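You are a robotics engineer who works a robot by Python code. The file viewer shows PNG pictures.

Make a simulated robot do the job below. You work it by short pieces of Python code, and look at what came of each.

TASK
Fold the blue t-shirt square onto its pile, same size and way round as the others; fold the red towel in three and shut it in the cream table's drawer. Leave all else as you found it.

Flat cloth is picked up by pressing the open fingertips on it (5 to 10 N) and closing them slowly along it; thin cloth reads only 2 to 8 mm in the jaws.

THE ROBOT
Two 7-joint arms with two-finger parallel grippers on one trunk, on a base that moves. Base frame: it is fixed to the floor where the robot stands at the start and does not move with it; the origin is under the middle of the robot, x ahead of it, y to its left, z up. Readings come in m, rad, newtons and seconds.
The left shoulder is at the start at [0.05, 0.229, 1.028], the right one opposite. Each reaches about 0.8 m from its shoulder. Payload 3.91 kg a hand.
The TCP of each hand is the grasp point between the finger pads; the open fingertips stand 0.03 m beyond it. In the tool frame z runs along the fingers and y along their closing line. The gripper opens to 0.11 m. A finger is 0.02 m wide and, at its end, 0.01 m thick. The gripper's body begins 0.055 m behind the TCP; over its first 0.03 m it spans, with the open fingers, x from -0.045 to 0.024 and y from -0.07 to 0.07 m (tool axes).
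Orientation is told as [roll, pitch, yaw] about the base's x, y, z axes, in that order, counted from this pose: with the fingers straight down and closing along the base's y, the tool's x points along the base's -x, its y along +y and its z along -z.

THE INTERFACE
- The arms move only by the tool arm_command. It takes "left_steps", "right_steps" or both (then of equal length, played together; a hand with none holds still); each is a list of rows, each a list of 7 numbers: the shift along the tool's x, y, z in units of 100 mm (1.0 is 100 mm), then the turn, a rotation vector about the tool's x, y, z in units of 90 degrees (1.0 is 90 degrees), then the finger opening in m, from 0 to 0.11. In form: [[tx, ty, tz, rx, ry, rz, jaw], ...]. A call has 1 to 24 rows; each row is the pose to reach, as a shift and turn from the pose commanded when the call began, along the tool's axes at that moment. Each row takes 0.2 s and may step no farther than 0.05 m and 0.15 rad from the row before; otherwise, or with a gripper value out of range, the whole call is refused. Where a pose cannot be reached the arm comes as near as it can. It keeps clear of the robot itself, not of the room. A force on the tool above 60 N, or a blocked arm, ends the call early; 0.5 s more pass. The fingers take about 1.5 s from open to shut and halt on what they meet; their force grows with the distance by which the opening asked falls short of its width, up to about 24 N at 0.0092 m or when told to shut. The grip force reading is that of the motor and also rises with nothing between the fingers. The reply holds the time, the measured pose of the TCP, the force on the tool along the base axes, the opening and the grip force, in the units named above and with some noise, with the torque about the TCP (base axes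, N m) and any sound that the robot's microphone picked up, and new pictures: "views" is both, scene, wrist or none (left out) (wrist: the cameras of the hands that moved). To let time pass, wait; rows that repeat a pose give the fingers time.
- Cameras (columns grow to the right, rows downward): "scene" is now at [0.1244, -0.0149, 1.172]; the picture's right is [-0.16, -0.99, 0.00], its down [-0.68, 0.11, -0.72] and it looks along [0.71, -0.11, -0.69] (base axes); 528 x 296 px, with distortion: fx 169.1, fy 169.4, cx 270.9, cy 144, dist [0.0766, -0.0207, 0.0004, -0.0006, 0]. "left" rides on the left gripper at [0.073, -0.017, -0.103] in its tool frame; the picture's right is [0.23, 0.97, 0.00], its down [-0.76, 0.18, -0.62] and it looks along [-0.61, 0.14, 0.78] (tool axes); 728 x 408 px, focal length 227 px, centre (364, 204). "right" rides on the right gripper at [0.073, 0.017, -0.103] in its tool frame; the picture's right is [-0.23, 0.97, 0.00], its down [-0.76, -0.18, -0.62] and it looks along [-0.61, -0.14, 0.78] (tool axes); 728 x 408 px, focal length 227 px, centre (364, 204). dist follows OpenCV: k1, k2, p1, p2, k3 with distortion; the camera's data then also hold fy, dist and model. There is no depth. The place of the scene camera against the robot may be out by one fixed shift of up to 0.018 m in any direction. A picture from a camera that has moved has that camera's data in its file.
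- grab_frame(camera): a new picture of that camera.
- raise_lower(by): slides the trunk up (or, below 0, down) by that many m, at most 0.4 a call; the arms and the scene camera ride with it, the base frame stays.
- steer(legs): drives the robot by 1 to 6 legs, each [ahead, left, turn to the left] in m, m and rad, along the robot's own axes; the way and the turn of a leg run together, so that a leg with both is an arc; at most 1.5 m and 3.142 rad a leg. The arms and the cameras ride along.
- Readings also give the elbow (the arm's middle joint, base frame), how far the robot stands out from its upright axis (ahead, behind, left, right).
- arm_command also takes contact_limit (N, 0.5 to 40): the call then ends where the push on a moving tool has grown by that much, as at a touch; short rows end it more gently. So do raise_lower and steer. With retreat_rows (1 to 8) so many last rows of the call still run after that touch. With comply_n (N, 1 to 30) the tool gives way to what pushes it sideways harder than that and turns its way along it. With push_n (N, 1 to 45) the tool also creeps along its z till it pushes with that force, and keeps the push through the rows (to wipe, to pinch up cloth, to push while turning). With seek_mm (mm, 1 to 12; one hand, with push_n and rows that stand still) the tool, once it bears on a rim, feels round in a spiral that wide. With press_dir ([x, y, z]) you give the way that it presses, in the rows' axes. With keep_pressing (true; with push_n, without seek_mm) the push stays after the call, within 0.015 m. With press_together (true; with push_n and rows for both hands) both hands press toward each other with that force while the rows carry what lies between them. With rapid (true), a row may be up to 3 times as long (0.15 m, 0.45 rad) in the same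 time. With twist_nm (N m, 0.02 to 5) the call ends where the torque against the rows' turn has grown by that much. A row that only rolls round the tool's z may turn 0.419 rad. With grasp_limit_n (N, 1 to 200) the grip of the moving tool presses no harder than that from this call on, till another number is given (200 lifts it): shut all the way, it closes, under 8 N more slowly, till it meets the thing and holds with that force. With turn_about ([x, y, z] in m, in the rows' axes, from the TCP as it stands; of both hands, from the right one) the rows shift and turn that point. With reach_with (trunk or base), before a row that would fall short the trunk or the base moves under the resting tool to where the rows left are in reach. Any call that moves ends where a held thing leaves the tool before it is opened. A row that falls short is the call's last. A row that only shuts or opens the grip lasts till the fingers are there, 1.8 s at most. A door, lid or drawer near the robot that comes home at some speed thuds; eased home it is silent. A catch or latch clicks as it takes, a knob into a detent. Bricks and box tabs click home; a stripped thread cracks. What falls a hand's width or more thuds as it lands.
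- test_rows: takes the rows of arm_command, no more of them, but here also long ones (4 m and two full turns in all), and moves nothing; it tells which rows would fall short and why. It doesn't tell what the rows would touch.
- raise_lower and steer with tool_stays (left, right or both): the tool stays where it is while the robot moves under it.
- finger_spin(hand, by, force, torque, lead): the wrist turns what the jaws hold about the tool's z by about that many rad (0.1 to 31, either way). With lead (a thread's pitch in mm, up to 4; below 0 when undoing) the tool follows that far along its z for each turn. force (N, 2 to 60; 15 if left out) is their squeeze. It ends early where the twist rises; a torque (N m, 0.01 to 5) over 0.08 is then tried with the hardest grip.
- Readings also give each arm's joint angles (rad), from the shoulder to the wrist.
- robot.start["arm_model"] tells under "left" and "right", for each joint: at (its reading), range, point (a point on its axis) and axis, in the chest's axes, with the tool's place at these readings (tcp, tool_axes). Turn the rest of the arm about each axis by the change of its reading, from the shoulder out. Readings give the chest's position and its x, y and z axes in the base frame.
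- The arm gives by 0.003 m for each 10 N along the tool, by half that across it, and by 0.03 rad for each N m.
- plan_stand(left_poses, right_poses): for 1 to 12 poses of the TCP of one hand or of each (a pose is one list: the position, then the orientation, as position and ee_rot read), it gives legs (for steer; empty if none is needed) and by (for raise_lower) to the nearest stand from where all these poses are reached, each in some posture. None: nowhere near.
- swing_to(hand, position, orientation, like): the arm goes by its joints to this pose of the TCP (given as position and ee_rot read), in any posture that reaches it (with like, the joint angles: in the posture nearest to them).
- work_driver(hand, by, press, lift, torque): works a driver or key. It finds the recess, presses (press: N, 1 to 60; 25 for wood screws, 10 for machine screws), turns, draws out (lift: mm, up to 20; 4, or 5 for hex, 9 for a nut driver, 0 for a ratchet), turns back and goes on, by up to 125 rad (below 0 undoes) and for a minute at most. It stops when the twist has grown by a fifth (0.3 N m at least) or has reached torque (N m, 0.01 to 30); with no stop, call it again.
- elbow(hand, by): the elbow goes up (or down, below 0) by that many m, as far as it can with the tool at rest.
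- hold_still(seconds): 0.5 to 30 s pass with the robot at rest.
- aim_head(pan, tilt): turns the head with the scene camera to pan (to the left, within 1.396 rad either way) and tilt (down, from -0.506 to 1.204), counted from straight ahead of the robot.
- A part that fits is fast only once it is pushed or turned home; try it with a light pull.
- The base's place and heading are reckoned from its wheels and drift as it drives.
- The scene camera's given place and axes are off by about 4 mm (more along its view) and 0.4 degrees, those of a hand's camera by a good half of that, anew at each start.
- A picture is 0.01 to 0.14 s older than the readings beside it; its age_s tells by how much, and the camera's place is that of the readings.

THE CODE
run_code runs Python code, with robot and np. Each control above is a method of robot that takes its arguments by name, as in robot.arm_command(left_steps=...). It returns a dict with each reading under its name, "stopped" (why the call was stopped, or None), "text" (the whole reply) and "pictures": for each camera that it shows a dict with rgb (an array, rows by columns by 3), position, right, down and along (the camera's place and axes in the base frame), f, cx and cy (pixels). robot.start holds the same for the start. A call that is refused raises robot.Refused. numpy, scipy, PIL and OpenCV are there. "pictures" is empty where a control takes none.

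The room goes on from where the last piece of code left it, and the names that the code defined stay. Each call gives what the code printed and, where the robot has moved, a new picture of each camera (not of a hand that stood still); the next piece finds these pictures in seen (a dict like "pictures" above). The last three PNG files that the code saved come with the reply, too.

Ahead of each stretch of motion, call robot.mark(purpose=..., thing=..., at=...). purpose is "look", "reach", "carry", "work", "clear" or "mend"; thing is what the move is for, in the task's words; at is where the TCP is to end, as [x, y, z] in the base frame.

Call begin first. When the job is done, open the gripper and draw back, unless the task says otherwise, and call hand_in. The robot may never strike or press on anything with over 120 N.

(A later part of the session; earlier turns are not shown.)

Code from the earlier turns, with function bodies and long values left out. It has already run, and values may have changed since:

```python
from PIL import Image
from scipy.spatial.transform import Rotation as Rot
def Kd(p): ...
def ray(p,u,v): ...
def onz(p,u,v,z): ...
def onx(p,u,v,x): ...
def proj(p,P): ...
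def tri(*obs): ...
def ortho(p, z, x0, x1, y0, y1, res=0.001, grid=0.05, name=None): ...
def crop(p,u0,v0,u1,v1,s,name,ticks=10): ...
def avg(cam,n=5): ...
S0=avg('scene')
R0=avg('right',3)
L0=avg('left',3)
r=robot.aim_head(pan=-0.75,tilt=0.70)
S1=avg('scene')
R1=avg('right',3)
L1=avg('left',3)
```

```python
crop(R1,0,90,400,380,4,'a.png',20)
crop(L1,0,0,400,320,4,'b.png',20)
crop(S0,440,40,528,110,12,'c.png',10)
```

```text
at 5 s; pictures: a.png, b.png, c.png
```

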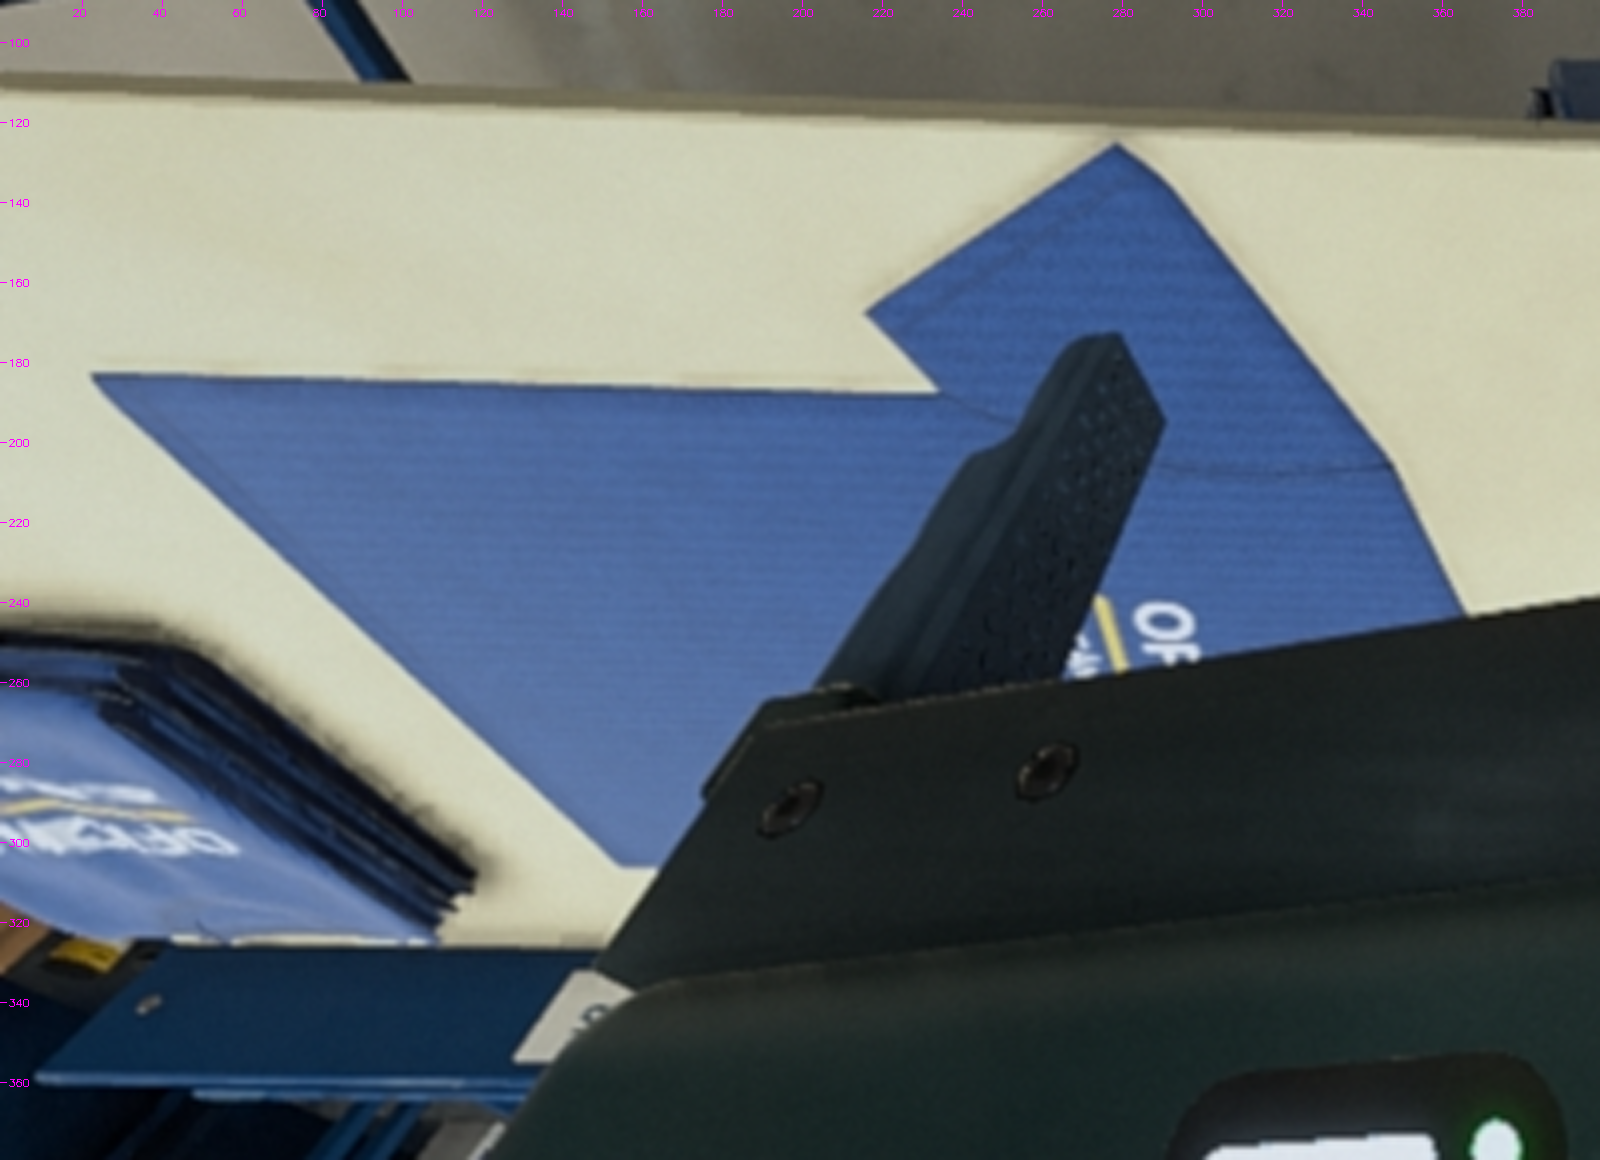

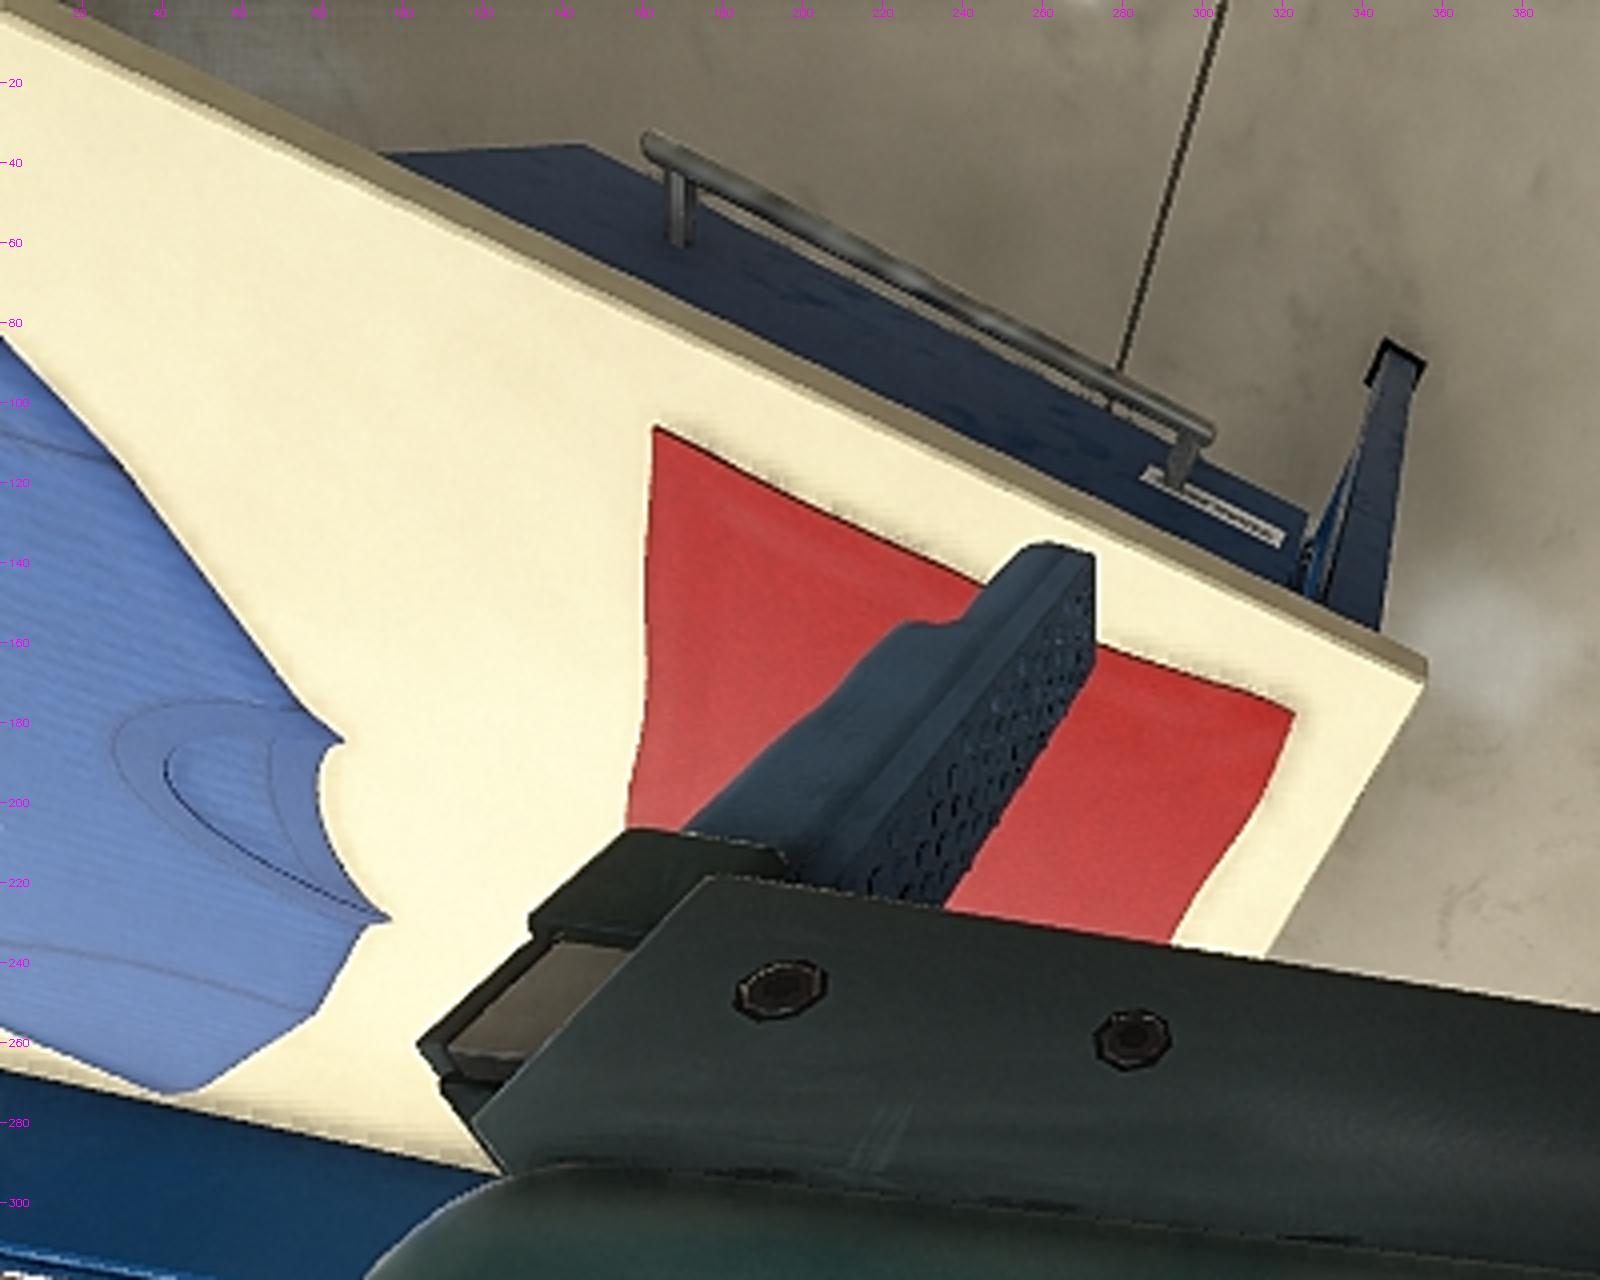

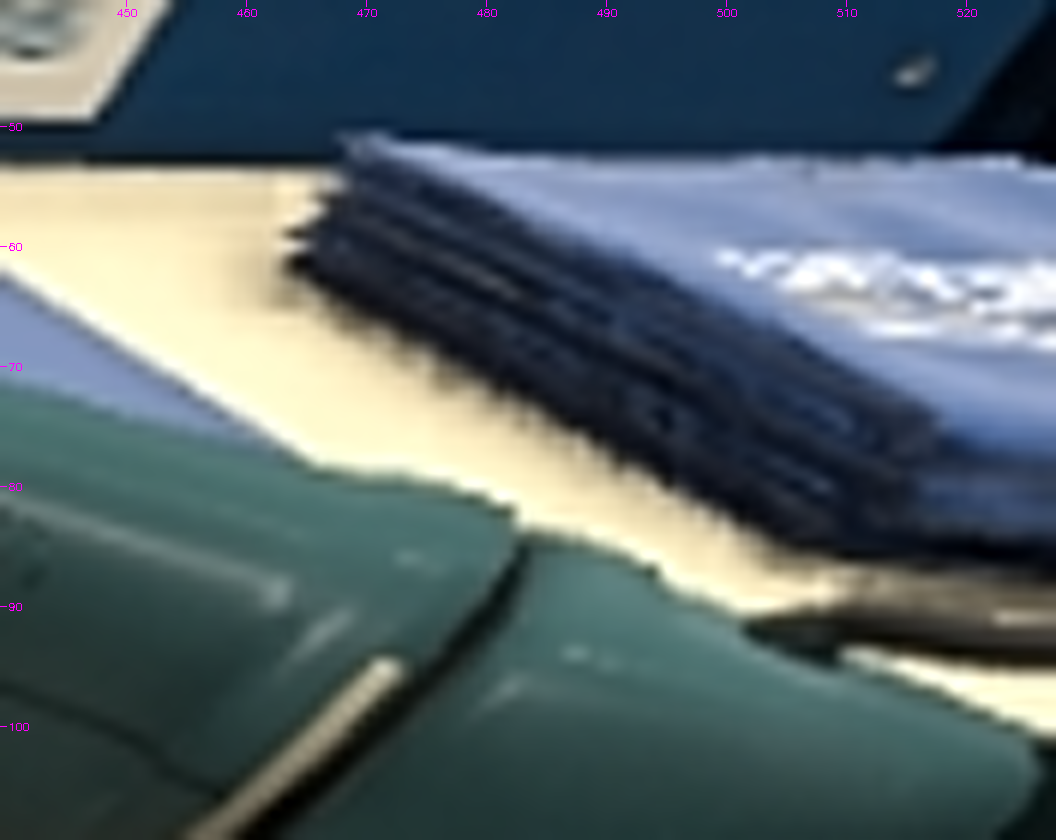

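```python
print(tri((R0,196,225.5),(R1,278.3,125)))
print(tri((R0,100,281.5),(R1,215.3,167.5)))
print(tri((R0,144,302),(R1,234,187.5)))
print(tri((R0,83,400),(R1,154,306)))
print('towel nr',tri((L1,162.5,105.5),(S0,278.3,113.3),(S1,192.8,184.3)))
print('towel nl',tri((L1,323,177.3),(S0,203,107.6),(S1,103,217.3),(R1,622,159)))
print('tbl corner',tri((L1,355.5,170),(R1,667,134)), tri((S0,184.5,114.5),(S1,81,238)))
print('handle L',tri((L1,303,108),(R1,562,98),(R0,710,153)))
print('handle R',tri((L1,159.5,35),(R1,425.5,94)))
```

```text
(array([ 0.52718694, -0.43768763,  0.80352227]), [0.0011, 0.0011])
(array([ 0.57211798, -0.58886394,  0.80681351]), [0.001, 0.001])
(array([ 0.62138779, -0.58291625,  0.80468579]), [0.0006, 0.0006])
(array([ 0.9792715 , -1.11672227,  0.80725537]), [0.0007, 0.0007])
towel nr (array([ 0.6473418 , -0.12741251,  0.82006416]), [0.0042, 0.0024, 0.0059])
towel nl (array([0.73169986, 0.14929464, 0.81193735]), [0.0034, 0.0065, 0.0056, 0.0079])
tbl corner (array([0.70419288, 0.21365357, 0.79361713]), [0.0017, 0.0017]) (array([0.70355359, 0.21312635, 0.81034257]), [0.0036, 0.0036])
handle L (array([0.63154273, 0.08115948, 0.70759373]), [0.0007, 0.0009, 0.0008])
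handle R (array([ 0.56262846, -0.17733501,  0.7070061 ]), [0.0006, 0.0006])
at 5 s; pictures: none, as the robot has not moved
```

```python
ZT=0.803
e=[onz(R1,u,v,ZT) for u,v in [(0,112),(200,119.5),(400,126.3),(667,134)]]+[onz(L1,u,v,ZT) for u,v in [(0,3.5),(355.5,170)]]
print(np.round(e,4))
e=np.array(e);c=np.polyfit(e[:,1],e[:,0],1);print(c,np.degrees(np.arctan(c[0])))
TH=-np.arctan(c[0]); O=np.array([np.polyval(c,0.208),0.208,0])
def TR(): return np.array([[np.cos(TH),-np.sin(TH),0],[np.sin(TH),np.cos(TH),0],[0,0,1]])
def toT(P): return (np.array(P,float)-O)@TR()
def toB(p): return np.array(p,float)@TR().T+O
for n,(p,u,v) in dict(sl_near_top=(R1,278.3,125),sl_near_low=(R1,215.3,167.5),armpit=(R1,234,187.5),hem_near=(R1,22,182.7),hem_far=(R1,154,306),sh_near=(R1,347.5,205.5),sh_nearL=(L1,30,115),neck_near=(L1,85.5,184.5),neck_far=(L1,97,229),sh_far=(L1,78,253),sl_far_top=(L1,45,273),tw_nr=(L1,162.5,105.5),tw_nl=(L1,323,177.3),pile_nl=(R1,46,250),pile_fl=(R1,119,309),back=(R1,100,326),backL=(L1,60,279)).items():
    print(n,toT(onz(p,u,v,ZT)).round(3))
print('robot',toT([0.003,0,0]))
# scene shift
from scipy.optimize import least_squares
obs=[(S0,371.3,124.7,onz(R1,278.3,125,ZT)),(S0,403,112.5,onz(R1,215.3,167.5,ZT)),(S0,392,106,onz(R1,234,187.5,ZT)),(S0,224.5,141,np.array([0.6315,0.0812,0.7076])),(S0,278.3,113.3,onz(L1,162.5,105.5,ZT+.003)),(S0,203,107.6,onz(L1,323,177.3,ZT+.003)),
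(S1,192.8,184.3,onz(L1,162.5,105.5,ZT+.003)),(S1,103,217.3,onz(L1,323,177.3,ZT+.003)),(S1,263.8,164,onz(R1,278.3,125,ZT)),(S1,279.3,145.5,onz(R1,215.3,167.5,ZT)),(S1,328,122,onz(R1,22,182.7,ZT)),(S0,312,71.3,onz(L1,97,229,ZT)),(S0,313.7,84,onz(L1,85.5,184.5,ZT))]
def res(x):
    o=[]
    for p,u,v,P in obs:
        q=dict(p);q['position']=p['position']+x[:3]
        Rm=Rot.from_rotvec(x[3]*p['right']+x[4]*p['down']+x[5]*p['along']).as_matrix()
        for k in('right','down','along'):q[k]=Rm@p[k]
        o+=list(proj(q,P)[0]-[u,v])
    return np.r_[o,x[:3]/0.02*0.5,x[3:]/0.007*0.5]
f=least_squares(res,np.zeros(6));print(f.x.round(4),res(f.x).round(1))
```

```text
[[ 0.4013 -0.8693  0.803 ]
 [ 0.4878 -0.5604  0.803 ]
 [ 0.5761 -0.2404  0.803 ]
 [ 0.6956  0.2012  0.803 ]
 [ 0.5555 -0.311   0.803 ]
 [ 0.7008  0.2127  0.803 ]]
[0.27540324 0.64145273] 15.397728613905423
sl_near_top [ 0.006 -0.669  0.803]
sl_near_low [ 0.091 -0.805  0.803]
armpit [ 0.136 -0.785  0.803]
hem_near [ 0.139 -1.206  0.803]
hem_far [ 0.631 -1.21   0.803]
sh_near [ 0.175 -0.555  0.803]
sh_nearL [ 0.175 -0.552  0.803]
neck_near [ 0.311 -0.495  0.803]
neck_far [ 0.466 -0.496  0.803]
sh_far [ 0.607 -0.559  0.803]
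sl_far_top [ 0.774 -0.669  0.803]
tw_nr [ 0.045 -0.345  0.803]
tw_nl [ 0.049 -0.048  0.803]
pile_nl [ 0.349 -1.332  0.803]
pile_fl [ 0.657 -1.341  0.803]
back [ 0.793 -1.497  0.803]
backL [ 0.793 -0.637  0.803]
robot [-0.61553606 -0.38526455  0.        ]
[-0.013  -0.0023  0.0026 -0.0085  0.0058  0.0054] [-0.5  0.1  0.1  0.3  0.1  0.   1.   0.1 -0.1 -0.3  0.4 -0.  -0.4  0.
 -0.4  0.1  0.4 -0.1  0.1 -0.2  0.8  0.1 -0.4 -0.  -0.4 -0.  -0.3 -0.1
  0.1 -0.6  0.4  0.4]
at 5 s; pictures: none, as the robot has not moved
```

```python
from scipy.spatial.transform import Slerp
RD=np.diag([-1.,1,-1])
st=r
def RofE(e): return Rot.from_euler('xyz',e).as_matrix()@RD
def EofR(R): return Rot.from_matrix(R@RD).as_euler('xyz')
def pose(h): return np.array(st[h+'_position'],float),RofE(st[h+'_ee_rot'])
def RT(yaw=0,fwd=0,side=0):
    # table-frame orientation: yaw about z first, then lean fingertips to +a (fwd) and to +b (side); degrees
    return TR()@Rot.from_euler('x',side,degrees=True).as_matrix()@Rot.from_euler('y',-fwd,degrees=True).as_matrix()@Rot.from_euler('z',yaw,degrees=True).as_matrix()@RD
def rows_of(h,traj):
    p0,R0=pose(h);out=[]
    for p,R,j in traj:
        out.append([float(x) for x in np.r_[R0.T@(np.array(p)-p0)/0.1,Rot.from_matrix(R0.T@R).as_rotvec()/(np.pi/2),min(max(j,0),0.11)]])
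    return out
def show(r):
    s='t %.1f stop %s'%(r['time_s'],r['stopped'])
    for h in('left','right'):
        if h+'_position' in r:
            s+='\n %s T%s e%s F%s w%.4f g%.1f q%s'%(h[0],toT(r[h+'_position']).round(4),np.degrees(EofR(TR().T@RofE(r[h+'_ee_rot']))).round(1),r[h+'_ft_force'],r[h+'_gripper_width'],r[h+'_grip_force'],np.round(r[h+'_joint angles'],2))
    x,y,th=r['robot x, y, heading'];s+='\n base T%s hd %.1f chest z %.3f'%(toT([x,y,0])[:2].round(3),np.degrees(th-TH),r['chest position'][2])
    known=('time_s','left_','right_','trunk travel','robot x','stands out','chest ','head pan')
    ex=[l for l in r['text'].split('\n') if not l.startswith(known)]
    print(s+('\n '+' | '.join(ex) if ex else ''))
def path(h,wps,n,jaw0=None,ease=True,start=None):
    # wps: list of (pos base, R, jaw); smooth curve through them
    from scipy.interpolate import PchipInterpolator
    p0,R0=pose(h) if start is None else start
    j0=JAW[h] if jaw0 is None else jaw0
    P=np.array([p0]+[w[0] for w in wps]);Rs=Rot.from_matrix([R0]+[w[1] for w in wps]);J=np.array([j0]+[w[2] for w in wps])
    d=[max(np.linalg.norm(P[i+1]-P[i]),(Rs[i].inv()*Rs[i+1]).magnitude()/3,1e-4) for i in range(len(wps))]
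    s=np.r_[0,np.cumsum(d)];s/=s[-1]
    t=np.arange(1,n+1)/n
    if ease: t=0.5*t+0.5*(3*t*t-2*t**3)
    t=np.clip(t,0,1)
    f=PchipInterpolator(s,P);sl=Slerp(s,Rs)
    return [(f(x),sl(x).as_matrix(),float(np.interp(x,s,J))) for x in t]
JAW={'left':0.11,'right':0.11}
def run(L=None,R=None,quiet=False,**kw):
    global st
    n=len(L or R);i=0
    while i<n:
        k=min(24,n-i);a={}
        if L:a['left_steps']=rows_of('left',L[i:i+k])
        if R:a['right_steps']=rows_of('right',R[i:i+k])
        st=robot.arm_command(**a,**kw)
        if L:JAW['left']=L[i+k-1][2]
        if R:JAW['right']=R[i+k-1][2]
        i+=k
        if st['stopped']:break
    if not quiet:show(st)
    return st
def test(L=None,R=None):
    a={}
    if L:a['left_steps']=rows_of('left',L)
    if R:a['right_steps']=rows_of('right',R)
    print(robot.test_rows(**a)['text'])
def leg_to(a,b,hd=0):
    x,y,th=st['robot x, y, heading'];P=toB([a,b,0]);d=np.array([P[0]-x,P[1]-y]);c,s=np.cos(th),np.sin(th)
    d=np.array([c*d[0]+s*d[1],-s*d[0]+c*d[1]]);w=(TH+np.radians(hd)-th+np.pi)%(2*np.pi)-np.pi
    if abs(w)>1e-4:
        V=np.array([[np.sin(w),-(1-np.cos(w))],[1-np.cos(w),np.sin(w)]])/w;d=np.linalg.solve(V,d)
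    return [float(d[0]),float(d[1]),float(w)]
AM=robot.start['arm_model']
def fk(h,q):
    m=AM[h];R=np.eye(3);t=np.zeros(3);pts=[]
    for i in range(7):
        pt=np.array(m['point'][i]);pts.append(R@pt+t)
        Ri=Rot.from_rotvec(np.array(m['axis'][i])/np.linalg.norm(m['axis'][i])*(q[i]-m['at'][i])).as_matrix()
        t=R@(pt-Ri@pt)+t;R=R@Ri
    return R@np.array(m['tcp'])+t,R@np.array(m['tool_axes']).T,pts
def ik(h,p,R,q0,w=0.002):
    m=AM[h];lo,hi=np.array(m['range']).T
    def f(q):
        a,b,_=fk(h,q);return np.r_[a-p,0.3*Rot.from_matrix(b@R.T).as_rotvec(),w*(q-q0)]
    s=least_squares(f,np.clip(q0,lo+.03,hi-.03),bounds=(lo+.02,hi-.02));return s.x,np.linalg.norm(s.fun[:6])
Ry=RofE([0,0,-np.pi/2])
Lp=path('left',[(np.array([0.50,0.36,1.10]),Ry,0.05)],14)
Rp=path('right',[(np.array([0.50,-0.36,1.10]),Ry,0.05)],14)
test(Lp,Rp)
print(leg_to(-0.30,-0.87))
```

```text
every row is in reach
[0.24851400319427938, -0.5243127038003941, -0.2687410616411925]
at 5 s; pictures: scene
```

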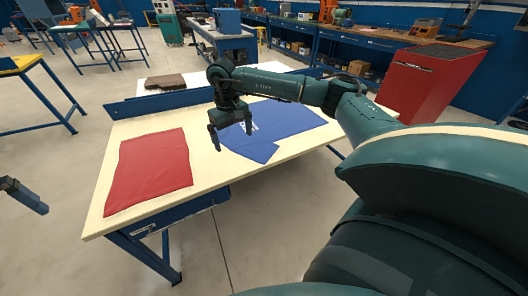

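```python
robot.mark(purpose="reach",thing="blue t-shirt",at=toB([0.2,-1.23,1.10]).round(3).tolist())
run(Lp,Rp)
st=robot.steer(legs=[leg_to(-0.30,-0.87)]);show(st)
st=robot.aim_head(pan=-0.2,tilt=0.95);show(st)
S2=avg('scene');R2=avg('right',3);L2=avg('left',3)
crop(S2,0,0,528,296,3,'a.png',20)
crop(R2,0,0,728,408,2,'b.png',20)
```

```text
t 8.3 stop None
 l T[-0.2322  0.0941  1.1002] e[ -0.   -0.3 -74.6] F[0.2, 0.2, 0.2] w0.0500 g0.0 q[ 1.38  1.01 -1.23  1.52  1.46 -1.74 -1.09]
 r T[-0.0412 -0.6008  1.1007] e[  0.    0.  -74.6] F[0.2, 0.9, -0.4] w0.0496 g0.1 q[ 1.36  1.   -1.2   1.52 -1.7   1.76 -1.08]
 base T[-0.616 -0.385] hd 15.4 chest z 1.268
 left joints allow a turn about the tool's z of: [1.92, -4.014] | right joints allow a turn about the tool's z of: [4.014, -1.92]
t 13.3 stop None
 l T[ 0.1943 -0.5222  1.1001] e[  0.   -0.2 -89.6] F[0.2, 0.3, -0.4] w0.0500 g0.1 q[ 1.38  1.01 -1.23  1.52  1.46 -1.74 -1.08]
 r T[ 0.1965 -1.2424  1.1001] e[  0.    0.  -89.6] F[0.0, 0.5, 0.2] w0.0496 g0.0 q[ 1.36  1.   -1.2   1.52 -1.7   1.76 -1.09]
 base T[-0.303 -0.885] hd 0.0 chest z 1.268
t 14.7 stop None
 l T[ 0.1941 -0.5213  1.0999] e[  0.   -0.2 -89.6] F[0.0, 0.0, -0.5] w0.0500 g0.1 q[ 1.38  1.01 -1.23  1.52  1.46 -1.74 -1.08]
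 r T[ 0.1967 -1.2417  1.1   ] e[  0.    0.  -89.6] F[0.0, 0.2, -0.1] w0.0496 g0.0 q[ 1.36  1.   -1.2   1.52 -1.7   1.76 -1.09]
 base T[-0.303 -0.885] hd 0.0 chest z 1.268
at 15 s; pictures: scene, right, left, a.png, b.png
```

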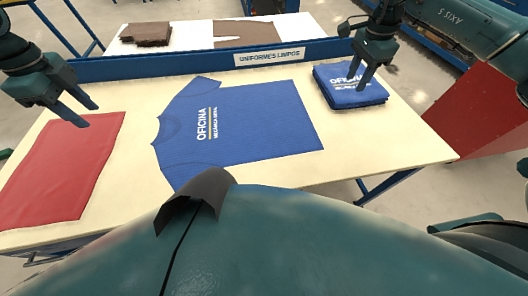

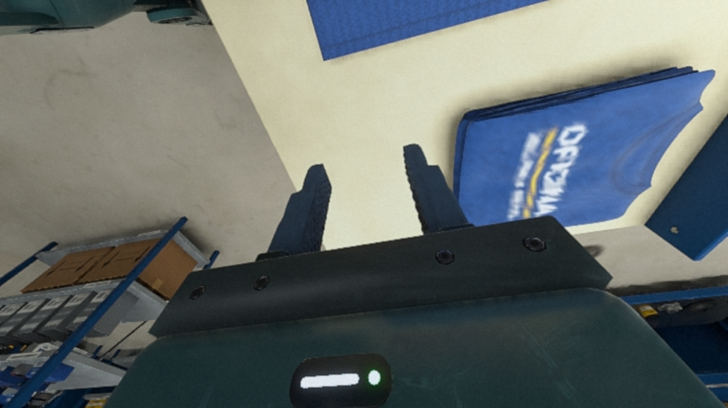

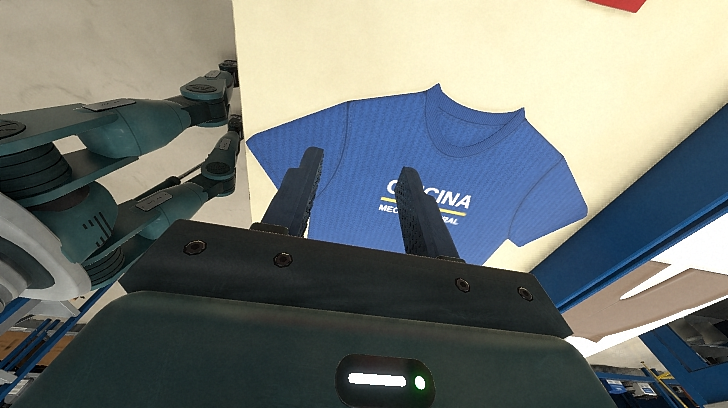

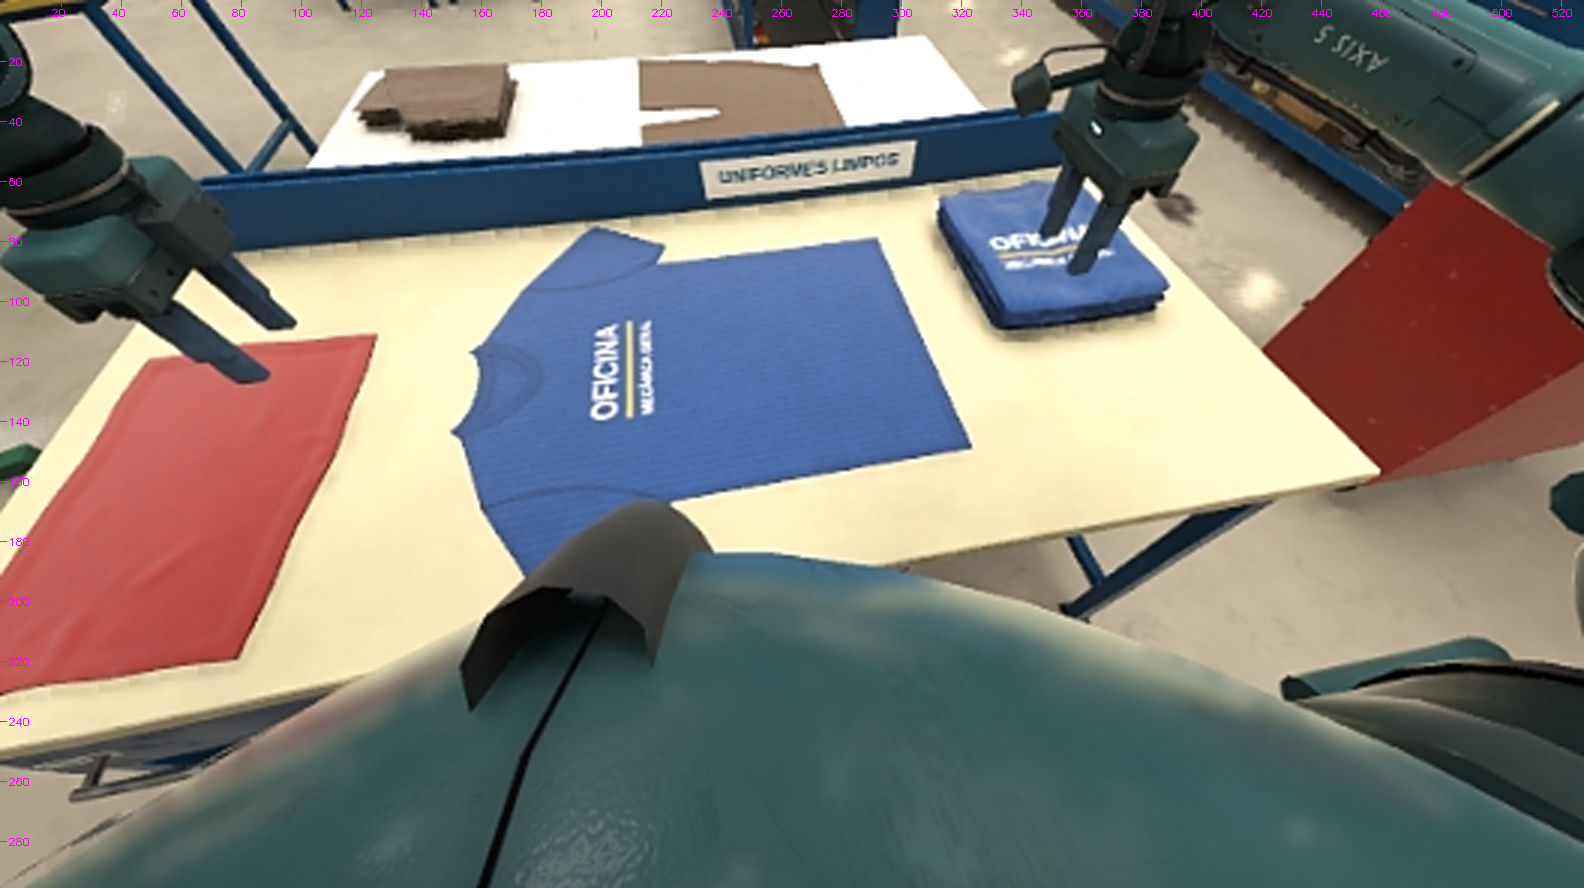

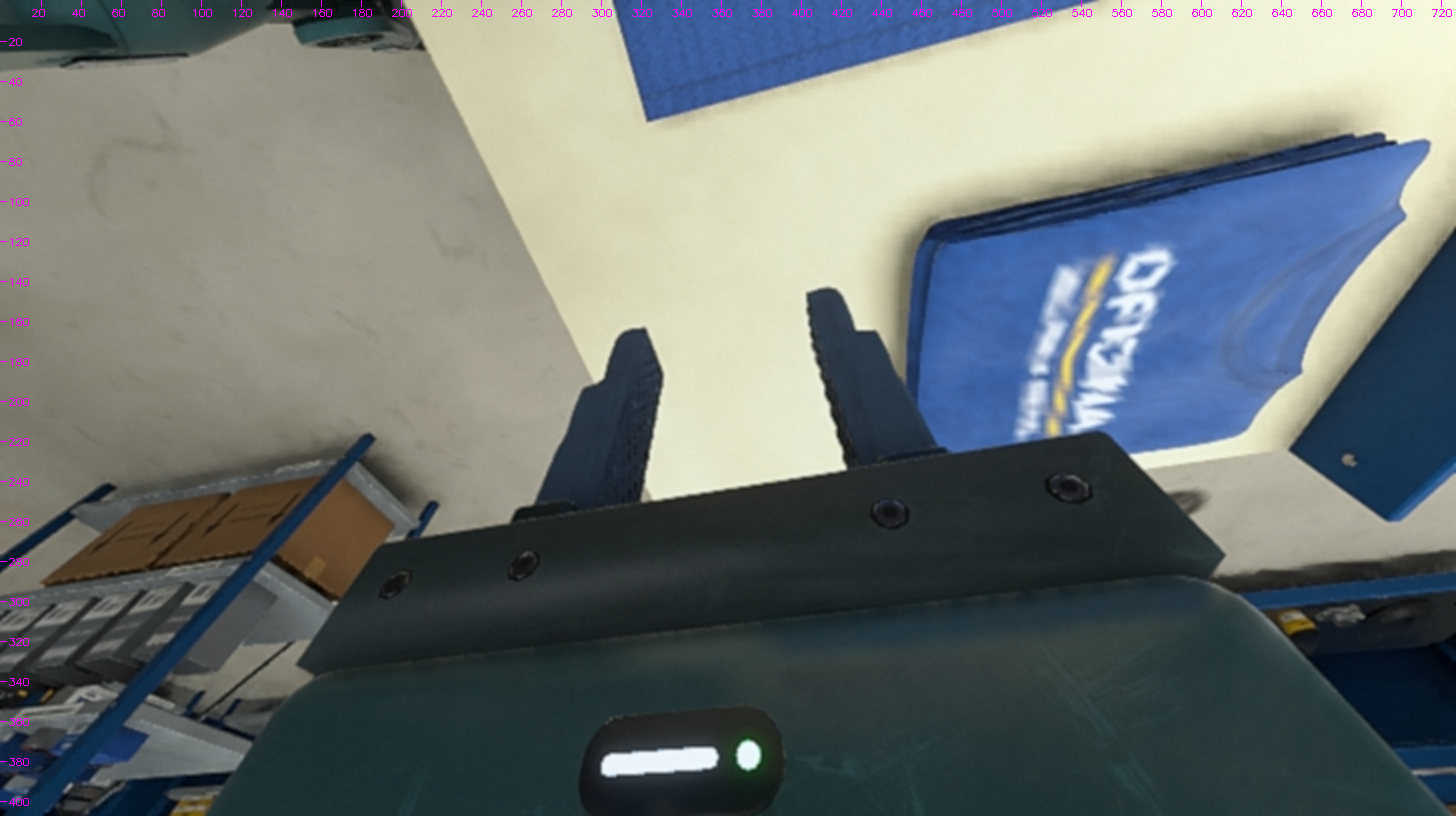

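```python
SH=f.x.copy()
def fixS(p):
    q=dict(p);x,y,th=st['robot x, y, heading']
    q['position']=p['position']+Rot.from_euler('z',th).as_matrix()@SH[:3]
    Rm=Rot.from_rotvec(SH[3]*p['right']+SH[4]*p['down']+SH[5]*p['along']).as_matrix()
    for k in('right','down','along'):q[k]=Rm@p[k]
    return q
def inT(p):
    q=dict(p);q['position']=toT(p['position'])
    for k in('right','down','along'):q[k]=np.array(p[k])@TR()
    return q
S2f=fixS(S2)
crop(L2,0,0,364,408,3,'a.png',20)
ortho(inT(S2f),ZT,-0.1,0.9,-1.9,-0.3,res=0.001,grid=0.1,name='b.png')
a=ortho(inT(L2),ZT,-0.1,0.9,-1.0,-0.3,res=0.001,grid=0.05)
b=ortho(inT(R2),ZT,-0.1,0.9,-1.9,-1.1,res=0.001,grid=0.05)
Image.fromarray(np.hstack([a,b])).save('c.png')
print(st['stands out'])
```

```text
[0.56, 0.3, 0.55, 0.55]
at 15 s; pictures: a.png, b.png, c.png
```

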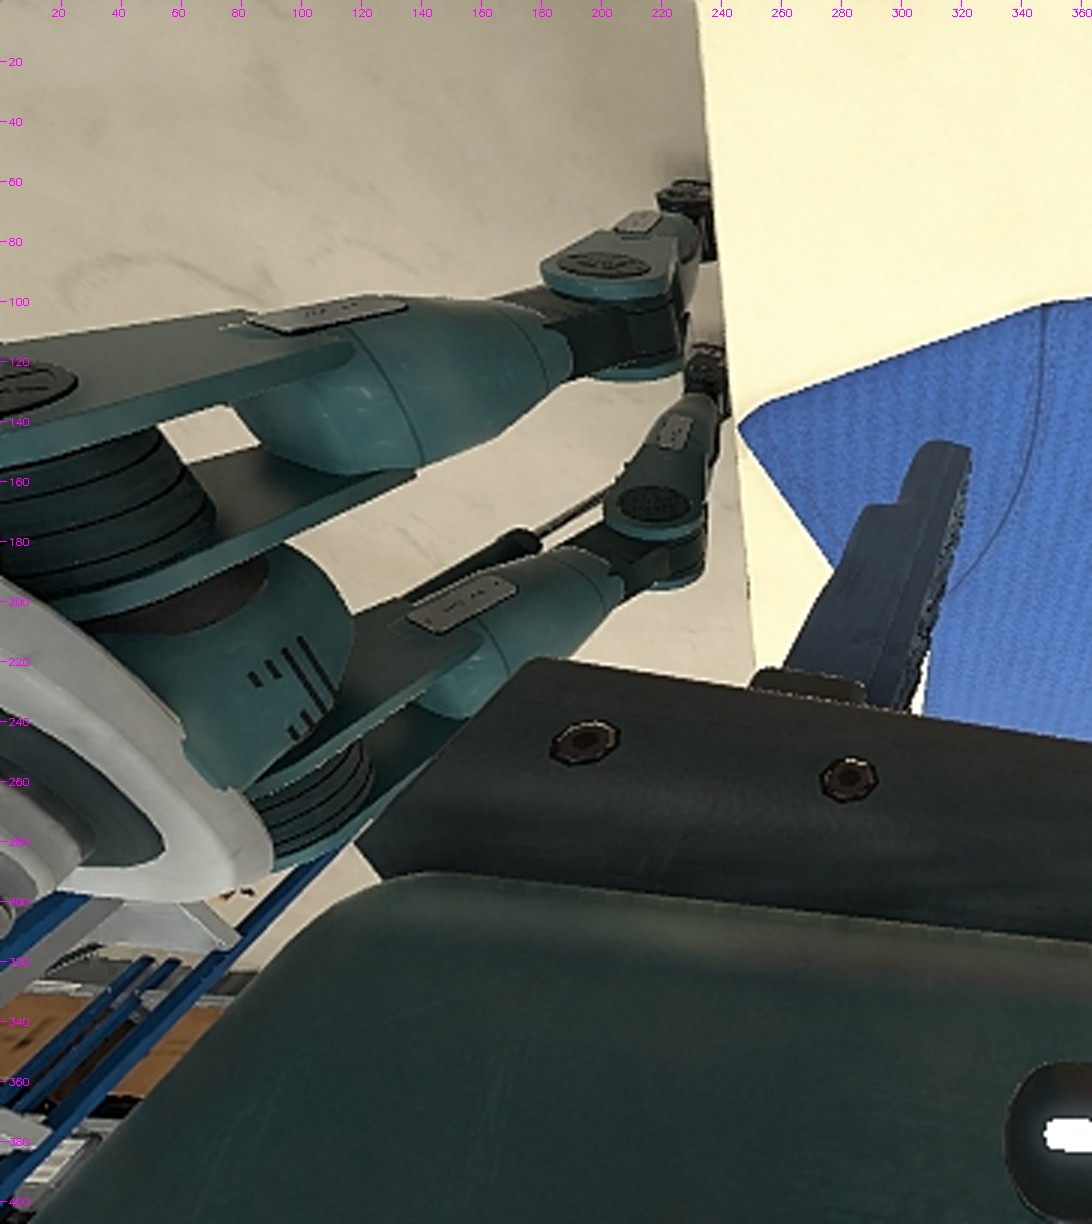

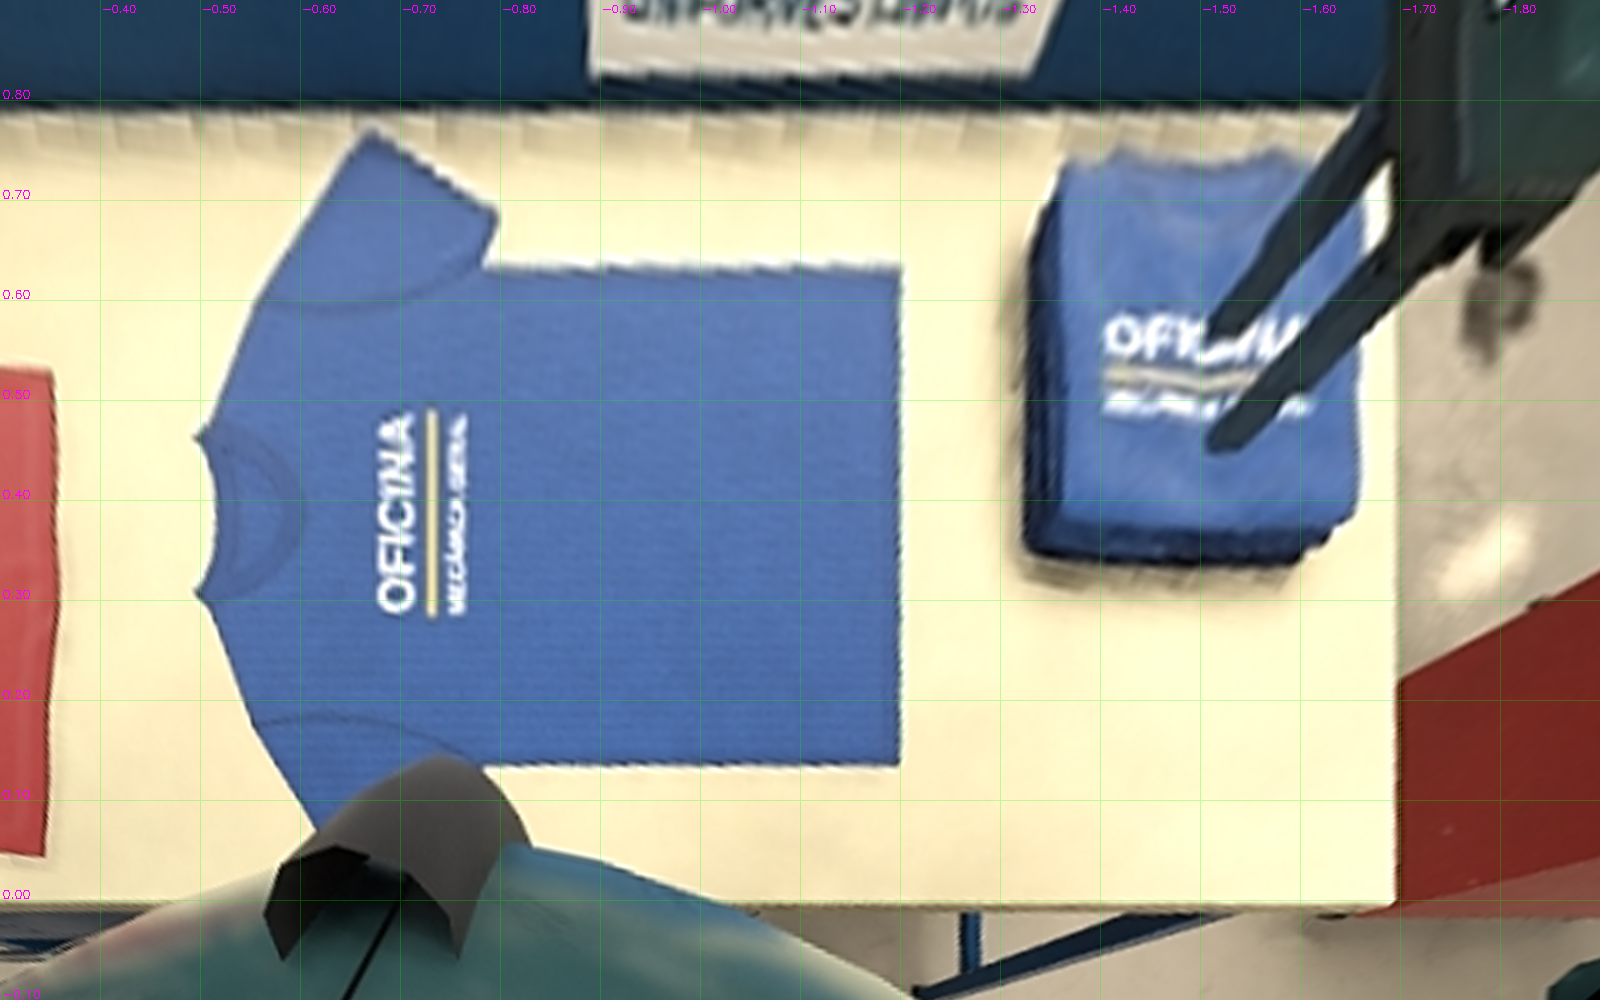

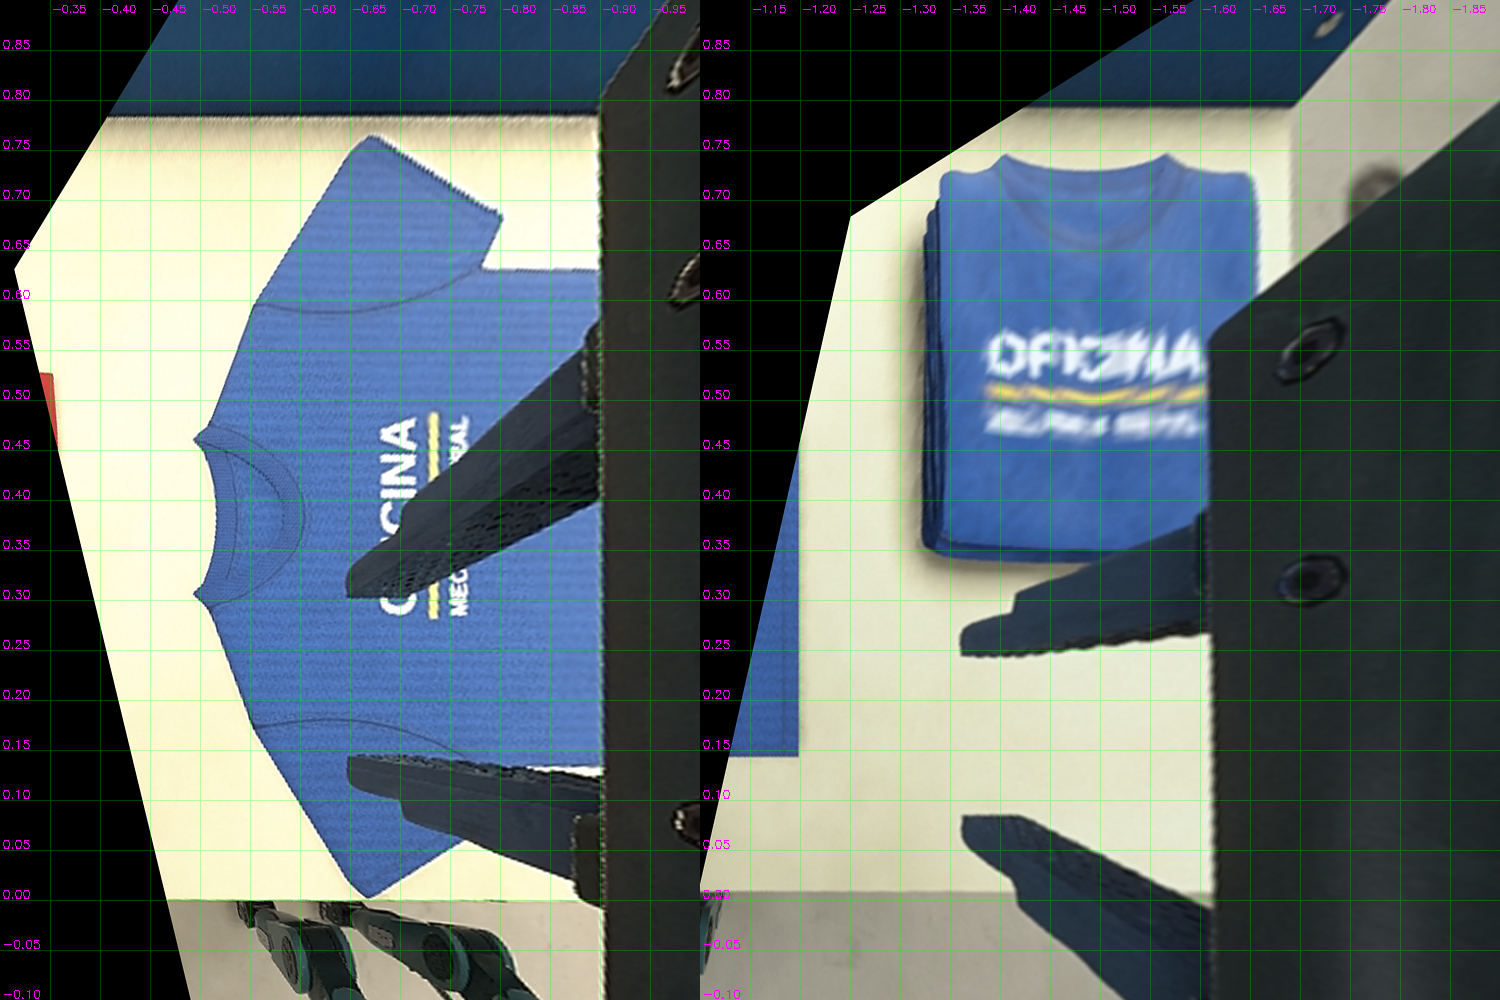

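```python
S2T,R2T,L2T,R1T,L1T=[inT(p) for p in (S2f,R2,L2,R1,L1)]
crop(S2,300,45,400,120,12,'a.png',10)
crop(R2,440,50,728,250,5,'b.png',20)
def onb(p,u,v,b):
    o,r=ray(p,u,v); return o+r*(b-o[1])/r[1]
for n,u,v,b in [('hip front',116,205,-0.885),('white',88,285,-0.95),('knee L',225,100,-0.77),('knee R',233,180,-1.0),('thigh L',150,150,-0.80),('thighR',160,235,-0.97),('foot',228,63,-0.77)]:
    P=onb(L2T,u,v,b);print(n,(P-[-0.303,-0.885,0]).round(3))
```

```text
hip front [0.017 0.    0.812]
white [ 0.06  -0.065  0.963]
knee L [0.053 0.115 0.353]
knee R [ 0.116 -0.115  0.499]
thigh L [0.036 0.085 0.699]
thighR [ 0.081 -0.085  0.81 ]
foot [-0.162  0.115 -0.152]
at 15 s; pictures: a.png, b.png
```

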